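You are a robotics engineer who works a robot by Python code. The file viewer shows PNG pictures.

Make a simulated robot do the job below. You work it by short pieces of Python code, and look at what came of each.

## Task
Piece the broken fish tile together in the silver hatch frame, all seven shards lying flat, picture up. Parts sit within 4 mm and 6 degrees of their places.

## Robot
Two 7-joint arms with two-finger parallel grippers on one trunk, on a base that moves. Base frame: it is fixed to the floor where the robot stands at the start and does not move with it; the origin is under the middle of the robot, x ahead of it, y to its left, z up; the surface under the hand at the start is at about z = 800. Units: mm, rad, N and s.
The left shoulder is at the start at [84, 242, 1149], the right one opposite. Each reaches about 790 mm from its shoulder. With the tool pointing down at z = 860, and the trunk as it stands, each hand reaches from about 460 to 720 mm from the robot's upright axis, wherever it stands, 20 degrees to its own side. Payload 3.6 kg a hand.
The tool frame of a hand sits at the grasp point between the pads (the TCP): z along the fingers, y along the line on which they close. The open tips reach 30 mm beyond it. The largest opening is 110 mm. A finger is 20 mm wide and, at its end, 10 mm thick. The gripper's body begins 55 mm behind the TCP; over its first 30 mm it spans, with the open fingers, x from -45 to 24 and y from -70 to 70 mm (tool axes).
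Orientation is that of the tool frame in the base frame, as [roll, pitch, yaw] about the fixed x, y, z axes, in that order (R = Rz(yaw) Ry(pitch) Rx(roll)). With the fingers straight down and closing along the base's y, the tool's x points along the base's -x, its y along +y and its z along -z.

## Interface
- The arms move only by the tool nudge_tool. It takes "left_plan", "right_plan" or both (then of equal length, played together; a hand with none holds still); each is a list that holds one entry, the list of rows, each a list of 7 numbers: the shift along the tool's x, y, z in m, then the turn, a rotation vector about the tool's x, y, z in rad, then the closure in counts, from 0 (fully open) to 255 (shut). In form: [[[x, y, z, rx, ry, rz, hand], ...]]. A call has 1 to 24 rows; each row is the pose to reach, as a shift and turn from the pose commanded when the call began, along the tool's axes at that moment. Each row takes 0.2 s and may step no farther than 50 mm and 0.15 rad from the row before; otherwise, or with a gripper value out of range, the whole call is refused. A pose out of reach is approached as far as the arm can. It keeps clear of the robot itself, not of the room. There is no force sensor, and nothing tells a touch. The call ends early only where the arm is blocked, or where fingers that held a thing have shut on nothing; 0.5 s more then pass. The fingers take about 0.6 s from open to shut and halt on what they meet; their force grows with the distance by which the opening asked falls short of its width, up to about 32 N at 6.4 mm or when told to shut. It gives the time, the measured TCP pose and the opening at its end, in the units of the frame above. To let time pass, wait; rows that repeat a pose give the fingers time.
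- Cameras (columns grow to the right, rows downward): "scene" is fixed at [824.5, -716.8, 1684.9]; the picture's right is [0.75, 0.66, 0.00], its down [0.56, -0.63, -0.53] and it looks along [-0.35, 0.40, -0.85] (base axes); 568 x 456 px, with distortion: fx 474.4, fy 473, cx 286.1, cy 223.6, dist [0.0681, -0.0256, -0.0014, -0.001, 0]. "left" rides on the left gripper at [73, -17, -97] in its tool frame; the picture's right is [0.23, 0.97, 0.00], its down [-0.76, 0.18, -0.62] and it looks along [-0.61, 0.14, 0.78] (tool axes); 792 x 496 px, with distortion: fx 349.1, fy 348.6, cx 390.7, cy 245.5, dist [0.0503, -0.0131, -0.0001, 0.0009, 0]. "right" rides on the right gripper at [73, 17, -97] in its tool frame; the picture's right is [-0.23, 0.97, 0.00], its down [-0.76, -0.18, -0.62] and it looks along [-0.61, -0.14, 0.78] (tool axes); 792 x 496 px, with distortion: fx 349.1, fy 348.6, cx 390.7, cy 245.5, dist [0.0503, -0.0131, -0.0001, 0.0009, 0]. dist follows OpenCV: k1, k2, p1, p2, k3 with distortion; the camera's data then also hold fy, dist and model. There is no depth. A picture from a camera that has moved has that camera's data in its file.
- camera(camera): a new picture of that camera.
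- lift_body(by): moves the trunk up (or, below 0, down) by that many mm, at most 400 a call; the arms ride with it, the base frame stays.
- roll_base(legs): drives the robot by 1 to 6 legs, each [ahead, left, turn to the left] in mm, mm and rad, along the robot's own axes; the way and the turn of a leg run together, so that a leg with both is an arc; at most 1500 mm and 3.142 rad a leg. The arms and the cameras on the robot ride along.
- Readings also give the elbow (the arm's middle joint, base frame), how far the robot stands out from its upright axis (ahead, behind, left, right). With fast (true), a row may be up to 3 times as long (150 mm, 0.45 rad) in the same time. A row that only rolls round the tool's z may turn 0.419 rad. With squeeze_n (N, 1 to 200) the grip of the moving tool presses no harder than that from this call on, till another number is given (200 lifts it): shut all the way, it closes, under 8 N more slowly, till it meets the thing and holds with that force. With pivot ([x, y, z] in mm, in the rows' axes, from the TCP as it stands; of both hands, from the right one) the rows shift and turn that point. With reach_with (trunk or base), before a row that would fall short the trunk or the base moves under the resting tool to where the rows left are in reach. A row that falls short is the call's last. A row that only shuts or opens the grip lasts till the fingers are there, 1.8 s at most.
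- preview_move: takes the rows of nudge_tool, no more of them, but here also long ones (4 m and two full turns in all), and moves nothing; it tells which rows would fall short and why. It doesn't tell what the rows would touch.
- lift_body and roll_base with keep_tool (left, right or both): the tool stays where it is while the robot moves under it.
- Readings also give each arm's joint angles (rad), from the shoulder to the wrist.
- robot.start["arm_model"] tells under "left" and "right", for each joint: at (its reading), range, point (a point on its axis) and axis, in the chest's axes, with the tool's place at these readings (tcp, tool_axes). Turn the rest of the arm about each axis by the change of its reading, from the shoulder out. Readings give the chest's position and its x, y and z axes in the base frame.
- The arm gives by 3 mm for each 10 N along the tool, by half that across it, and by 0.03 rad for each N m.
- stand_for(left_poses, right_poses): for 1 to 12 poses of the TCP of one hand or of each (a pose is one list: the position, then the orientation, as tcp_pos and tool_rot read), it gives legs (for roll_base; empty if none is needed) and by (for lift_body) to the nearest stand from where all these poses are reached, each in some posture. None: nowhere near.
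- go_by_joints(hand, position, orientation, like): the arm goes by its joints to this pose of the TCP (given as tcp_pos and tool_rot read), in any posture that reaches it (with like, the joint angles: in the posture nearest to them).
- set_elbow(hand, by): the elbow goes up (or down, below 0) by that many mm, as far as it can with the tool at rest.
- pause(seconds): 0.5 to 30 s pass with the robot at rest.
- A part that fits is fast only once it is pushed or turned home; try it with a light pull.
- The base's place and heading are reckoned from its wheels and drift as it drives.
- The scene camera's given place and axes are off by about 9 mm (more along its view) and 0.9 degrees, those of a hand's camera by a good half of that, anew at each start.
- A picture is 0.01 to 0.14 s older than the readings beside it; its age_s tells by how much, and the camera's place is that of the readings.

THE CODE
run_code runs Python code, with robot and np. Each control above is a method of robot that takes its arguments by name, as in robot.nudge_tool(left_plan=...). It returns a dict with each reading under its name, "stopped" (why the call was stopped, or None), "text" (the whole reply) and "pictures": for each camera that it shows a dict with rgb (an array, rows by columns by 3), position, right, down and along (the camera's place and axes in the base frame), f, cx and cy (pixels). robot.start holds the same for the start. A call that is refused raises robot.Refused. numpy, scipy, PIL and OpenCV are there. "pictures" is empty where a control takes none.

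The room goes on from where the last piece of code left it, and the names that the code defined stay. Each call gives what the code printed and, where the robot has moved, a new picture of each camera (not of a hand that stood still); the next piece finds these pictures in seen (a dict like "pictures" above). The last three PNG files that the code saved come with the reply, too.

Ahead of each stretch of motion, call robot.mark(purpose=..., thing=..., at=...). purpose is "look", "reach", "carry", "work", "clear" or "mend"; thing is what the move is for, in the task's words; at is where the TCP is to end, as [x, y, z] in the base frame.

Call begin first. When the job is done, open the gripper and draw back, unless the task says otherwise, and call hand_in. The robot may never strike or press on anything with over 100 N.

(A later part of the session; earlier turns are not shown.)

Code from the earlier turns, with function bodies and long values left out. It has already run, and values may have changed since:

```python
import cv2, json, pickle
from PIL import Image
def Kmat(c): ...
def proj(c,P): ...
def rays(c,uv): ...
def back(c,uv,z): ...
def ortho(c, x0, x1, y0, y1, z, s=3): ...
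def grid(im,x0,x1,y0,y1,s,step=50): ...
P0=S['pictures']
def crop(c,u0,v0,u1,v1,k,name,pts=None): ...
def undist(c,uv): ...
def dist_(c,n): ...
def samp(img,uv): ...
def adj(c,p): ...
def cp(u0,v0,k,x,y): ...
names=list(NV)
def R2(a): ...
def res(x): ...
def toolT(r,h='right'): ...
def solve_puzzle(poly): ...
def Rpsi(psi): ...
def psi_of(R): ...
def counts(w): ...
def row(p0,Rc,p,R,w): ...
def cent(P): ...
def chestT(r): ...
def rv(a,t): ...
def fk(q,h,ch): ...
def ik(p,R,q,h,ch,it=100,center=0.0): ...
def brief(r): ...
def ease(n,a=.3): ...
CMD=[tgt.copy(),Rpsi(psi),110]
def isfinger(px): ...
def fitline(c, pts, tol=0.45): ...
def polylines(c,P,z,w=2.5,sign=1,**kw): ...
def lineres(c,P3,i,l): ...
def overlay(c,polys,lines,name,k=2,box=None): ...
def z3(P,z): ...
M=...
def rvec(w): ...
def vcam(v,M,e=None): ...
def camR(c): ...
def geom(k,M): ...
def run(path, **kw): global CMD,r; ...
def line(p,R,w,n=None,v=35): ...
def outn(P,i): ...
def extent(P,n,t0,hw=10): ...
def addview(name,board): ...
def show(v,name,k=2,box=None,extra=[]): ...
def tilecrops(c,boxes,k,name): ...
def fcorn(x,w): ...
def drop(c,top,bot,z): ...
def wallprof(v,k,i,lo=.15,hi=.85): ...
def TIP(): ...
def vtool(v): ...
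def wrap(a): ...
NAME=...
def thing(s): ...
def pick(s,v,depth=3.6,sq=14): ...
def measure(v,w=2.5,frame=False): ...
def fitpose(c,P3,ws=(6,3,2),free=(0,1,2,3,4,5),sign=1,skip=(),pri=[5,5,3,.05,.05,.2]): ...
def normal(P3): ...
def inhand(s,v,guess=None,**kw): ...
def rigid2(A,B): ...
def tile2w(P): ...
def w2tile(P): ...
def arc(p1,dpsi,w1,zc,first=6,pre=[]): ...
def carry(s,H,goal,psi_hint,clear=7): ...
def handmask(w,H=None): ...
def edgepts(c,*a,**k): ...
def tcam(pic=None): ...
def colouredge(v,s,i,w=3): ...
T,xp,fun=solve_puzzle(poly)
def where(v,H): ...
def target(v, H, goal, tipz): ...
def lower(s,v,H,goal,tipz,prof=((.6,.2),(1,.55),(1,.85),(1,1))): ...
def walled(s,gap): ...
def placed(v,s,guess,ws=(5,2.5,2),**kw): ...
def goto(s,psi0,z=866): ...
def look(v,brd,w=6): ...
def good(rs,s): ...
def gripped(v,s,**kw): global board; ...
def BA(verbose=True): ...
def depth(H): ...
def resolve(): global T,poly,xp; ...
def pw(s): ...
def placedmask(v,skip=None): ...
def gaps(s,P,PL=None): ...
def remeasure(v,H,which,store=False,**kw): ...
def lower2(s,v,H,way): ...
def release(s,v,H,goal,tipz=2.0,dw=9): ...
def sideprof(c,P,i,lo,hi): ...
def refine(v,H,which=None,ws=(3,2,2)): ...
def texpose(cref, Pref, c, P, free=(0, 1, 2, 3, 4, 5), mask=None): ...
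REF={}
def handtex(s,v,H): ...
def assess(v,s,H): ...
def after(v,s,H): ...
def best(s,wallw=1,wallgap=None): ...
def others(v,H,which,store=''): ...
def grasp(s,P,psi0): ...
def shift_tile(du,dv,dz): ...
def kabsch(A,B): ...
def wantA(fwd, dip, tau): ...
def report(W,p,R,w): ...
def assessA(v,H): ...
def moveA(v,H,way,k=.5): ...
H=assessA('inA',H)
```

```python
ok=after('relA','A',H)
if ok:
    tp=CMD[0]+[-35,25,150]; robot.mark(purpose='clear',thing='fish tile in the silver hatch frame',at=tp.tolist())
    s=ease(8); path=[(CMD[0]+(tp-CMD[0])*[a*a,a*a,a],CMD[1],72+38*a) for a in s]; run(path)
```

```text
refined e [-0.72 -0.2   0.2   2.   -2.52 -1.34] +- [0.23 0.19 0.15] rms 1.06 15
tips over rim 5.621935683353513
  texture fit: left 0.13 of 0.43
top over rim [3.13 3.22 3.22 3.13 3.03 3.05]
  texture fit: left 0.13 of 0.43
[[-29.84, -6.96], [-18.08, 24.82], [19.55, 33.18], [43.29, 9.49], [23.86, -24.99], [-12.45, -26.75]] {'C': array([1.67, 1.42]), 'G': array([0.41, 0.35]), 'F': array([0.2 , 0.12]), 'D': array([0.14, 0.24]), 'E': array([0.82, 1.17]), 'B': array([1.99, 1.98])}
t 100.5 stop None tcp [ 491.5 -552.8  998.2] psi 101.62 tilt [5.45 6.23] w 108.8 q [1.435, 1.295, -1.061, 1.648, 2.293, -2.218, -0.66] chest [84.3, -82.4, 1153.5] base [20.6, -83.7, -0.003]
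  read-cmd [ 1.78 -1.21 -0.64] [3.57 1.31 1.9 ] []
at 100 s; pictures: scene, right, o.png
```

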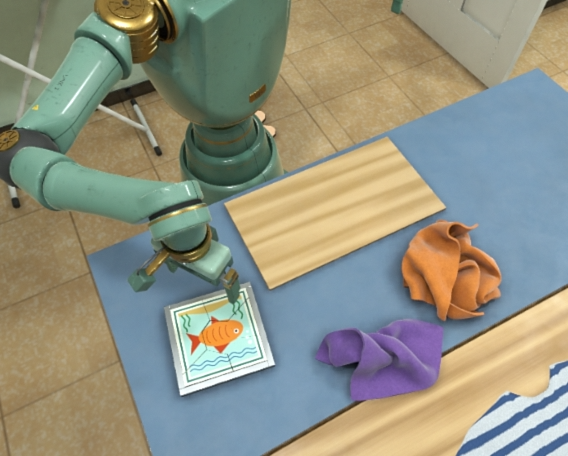

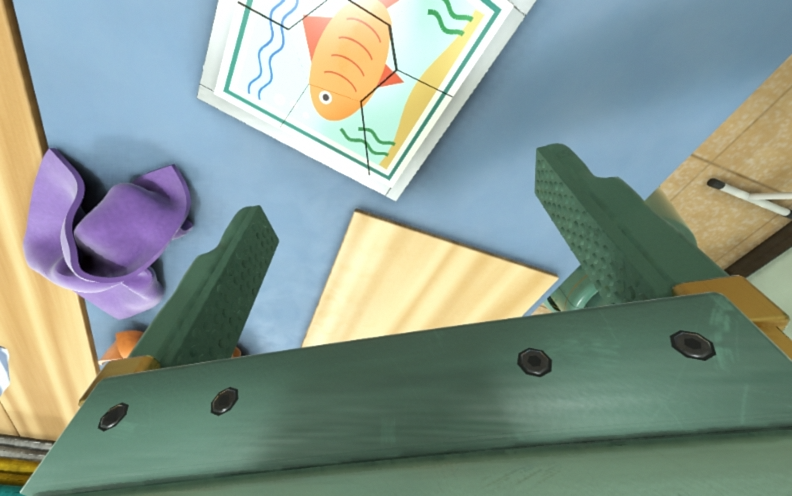

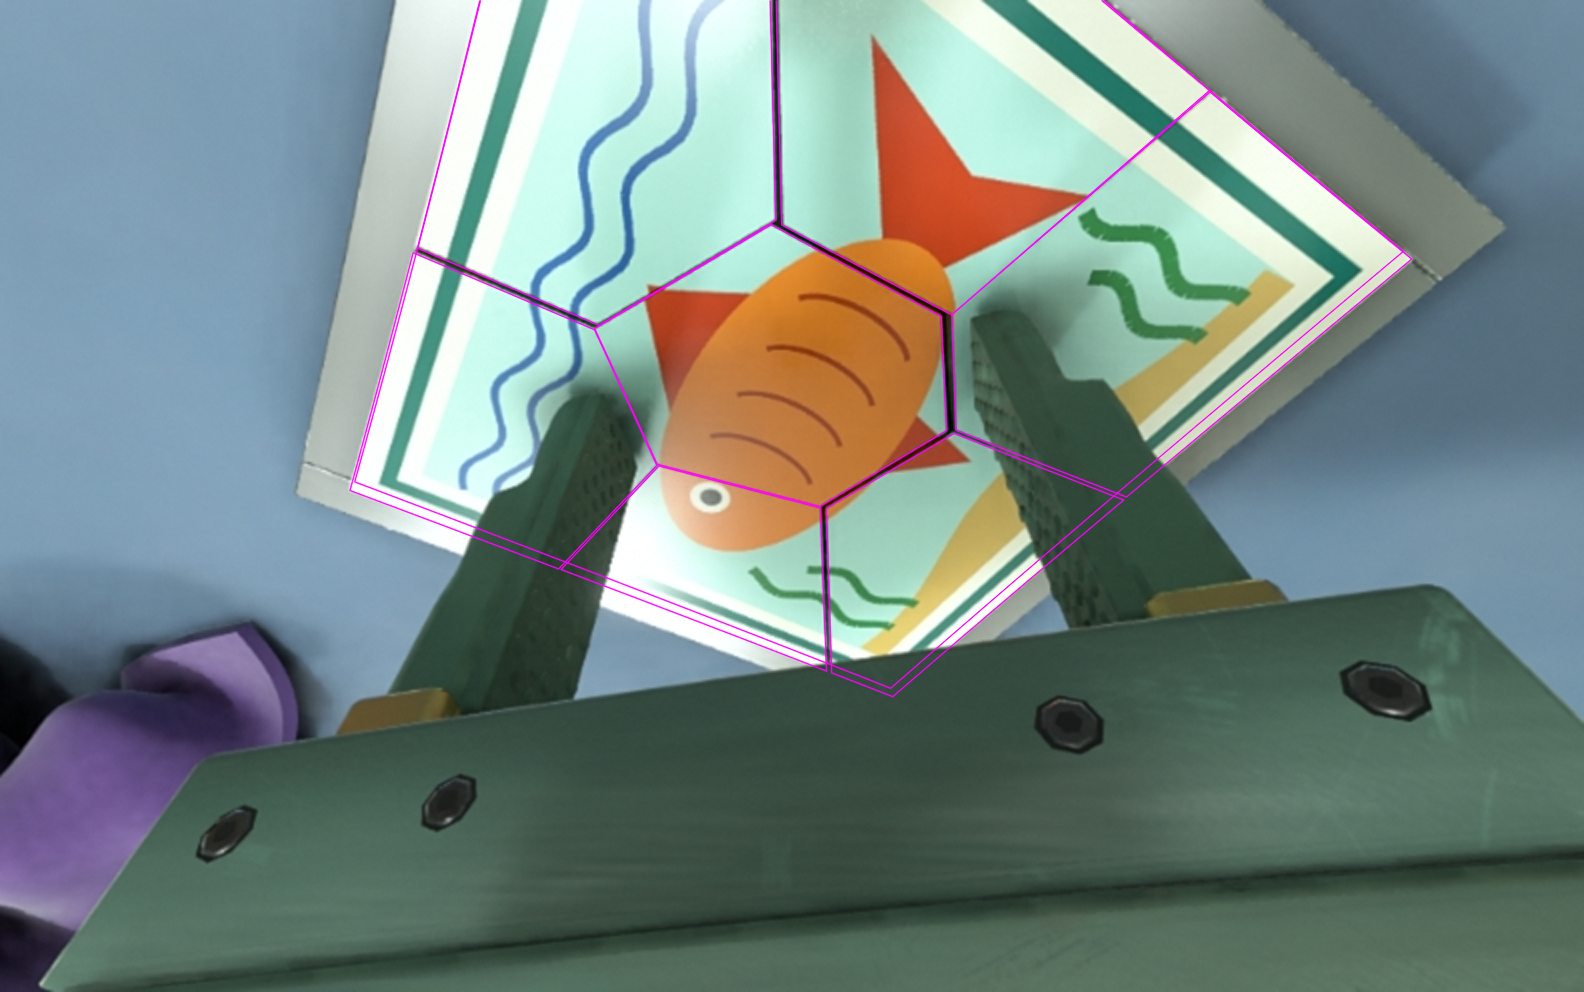

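```python
c=vcam('relA',M); hm=handmask(71.9)
for t in names:
    W6=texpose(*REF[t],c,pw(t),mask=hm); P=w2tile(texpose(*REF[t],c,pw(t),free=(0,1,5),mask=hm)); an,_=rigid2(T[t],P)
    print(NAME[t],'off %.1f mm, %.1f deg'%(np.linalg.norm(cent(P)-cent(T[t])),np.degrees(an)),'tilt %.1f deg'%np.degrees(np.arccos(normal(W6)[2])),'top over rim %.1f'%(W6[:,2].mean()-M['fr'][5]))
a=P0['scene']['rgb'][120:410,150:510]; b=seen['scene']['rgb'][120:410,150:510]
Image.fromarray(cv2.resize(np.hstack([a,b]),None,fx=2.2,fy=2.2,interpolation=cv2.INTER_CUBIC)).save('cmp.png')
crop(seen['right'],185,0,545,210,4,'end.png')
```

```text
texture fit: left 0.13 of 0.43
  texture fit: left 0.13 of 0.43
body off 0.9 mm, 0.1 deg tilt 0.2 deg top over rim 3.1
  texture fit: left 0.13 of 0.49
  texture fit: left 0.14 of 0.49
corner with sand and weed off 0.2 mm, -0.1 deg tilt 0.2 deg top over rim 3.0
  texture fit: left 0.13 of 0.43
  texture fit: left 0.13 of 0.43
long corner with sand and weed off 0.2 mm, -0.1 deg tilt 0.3 deg top over rim 3.5
  texture fit: left 0.10 of 0.46
  texture fit: left 0.10 of 0.46
long corner with waves off 0.6 mm, -0.3 deg tilt 0.7 deg top over rim 3.0
  texture fit: left 0.10 of 0.44
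  texture fit: left 0.11 of 0.44
tail off 0.9 mm, 0.2 deg tilt 0.4 deg top over rim 3.1
  texture fit: left 0.12 of 0.50
  texture fit: left 0.12 of 0.50
corner with waves off 0.2 mm, -0.1 deg tilt 0.6 deg top over rim 2.9
  texture fit: left 0.17 of 0.46
  texture fit: left 0.17 of 0.46
head off 0.5 mm, 0.0 deg tilt 0.2 deg top over rim 3.1
at 100 s; pictures: cmp.png, end.png
```

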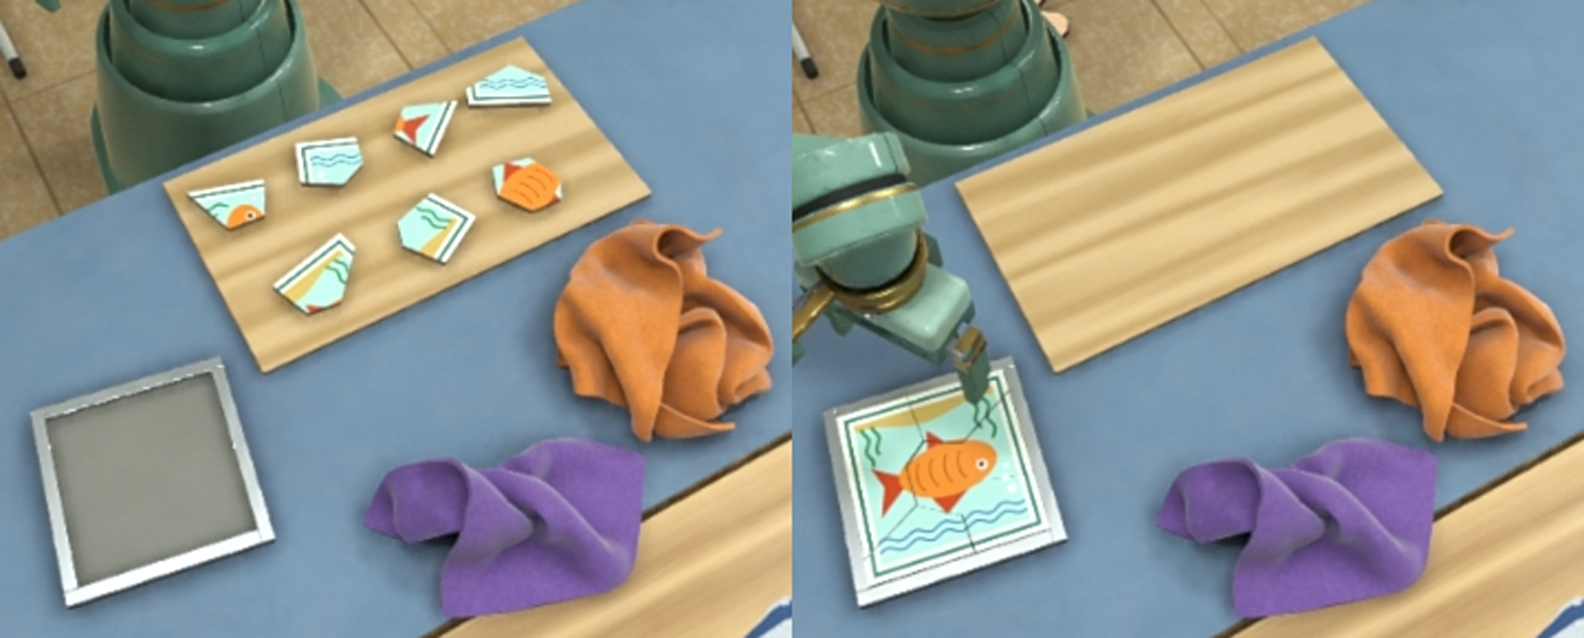

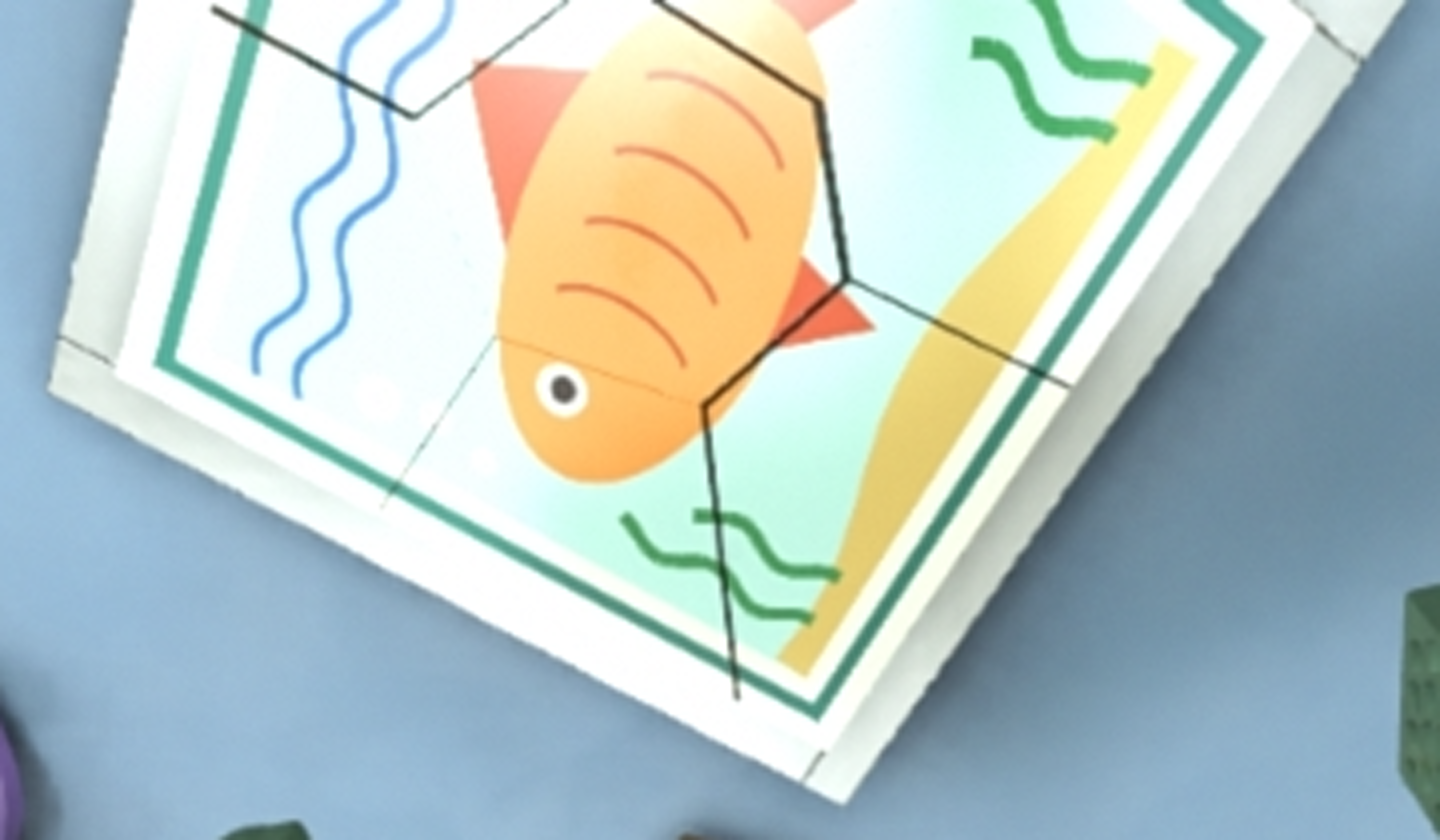

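Request:
hand_in()

```text
Handed in.
```

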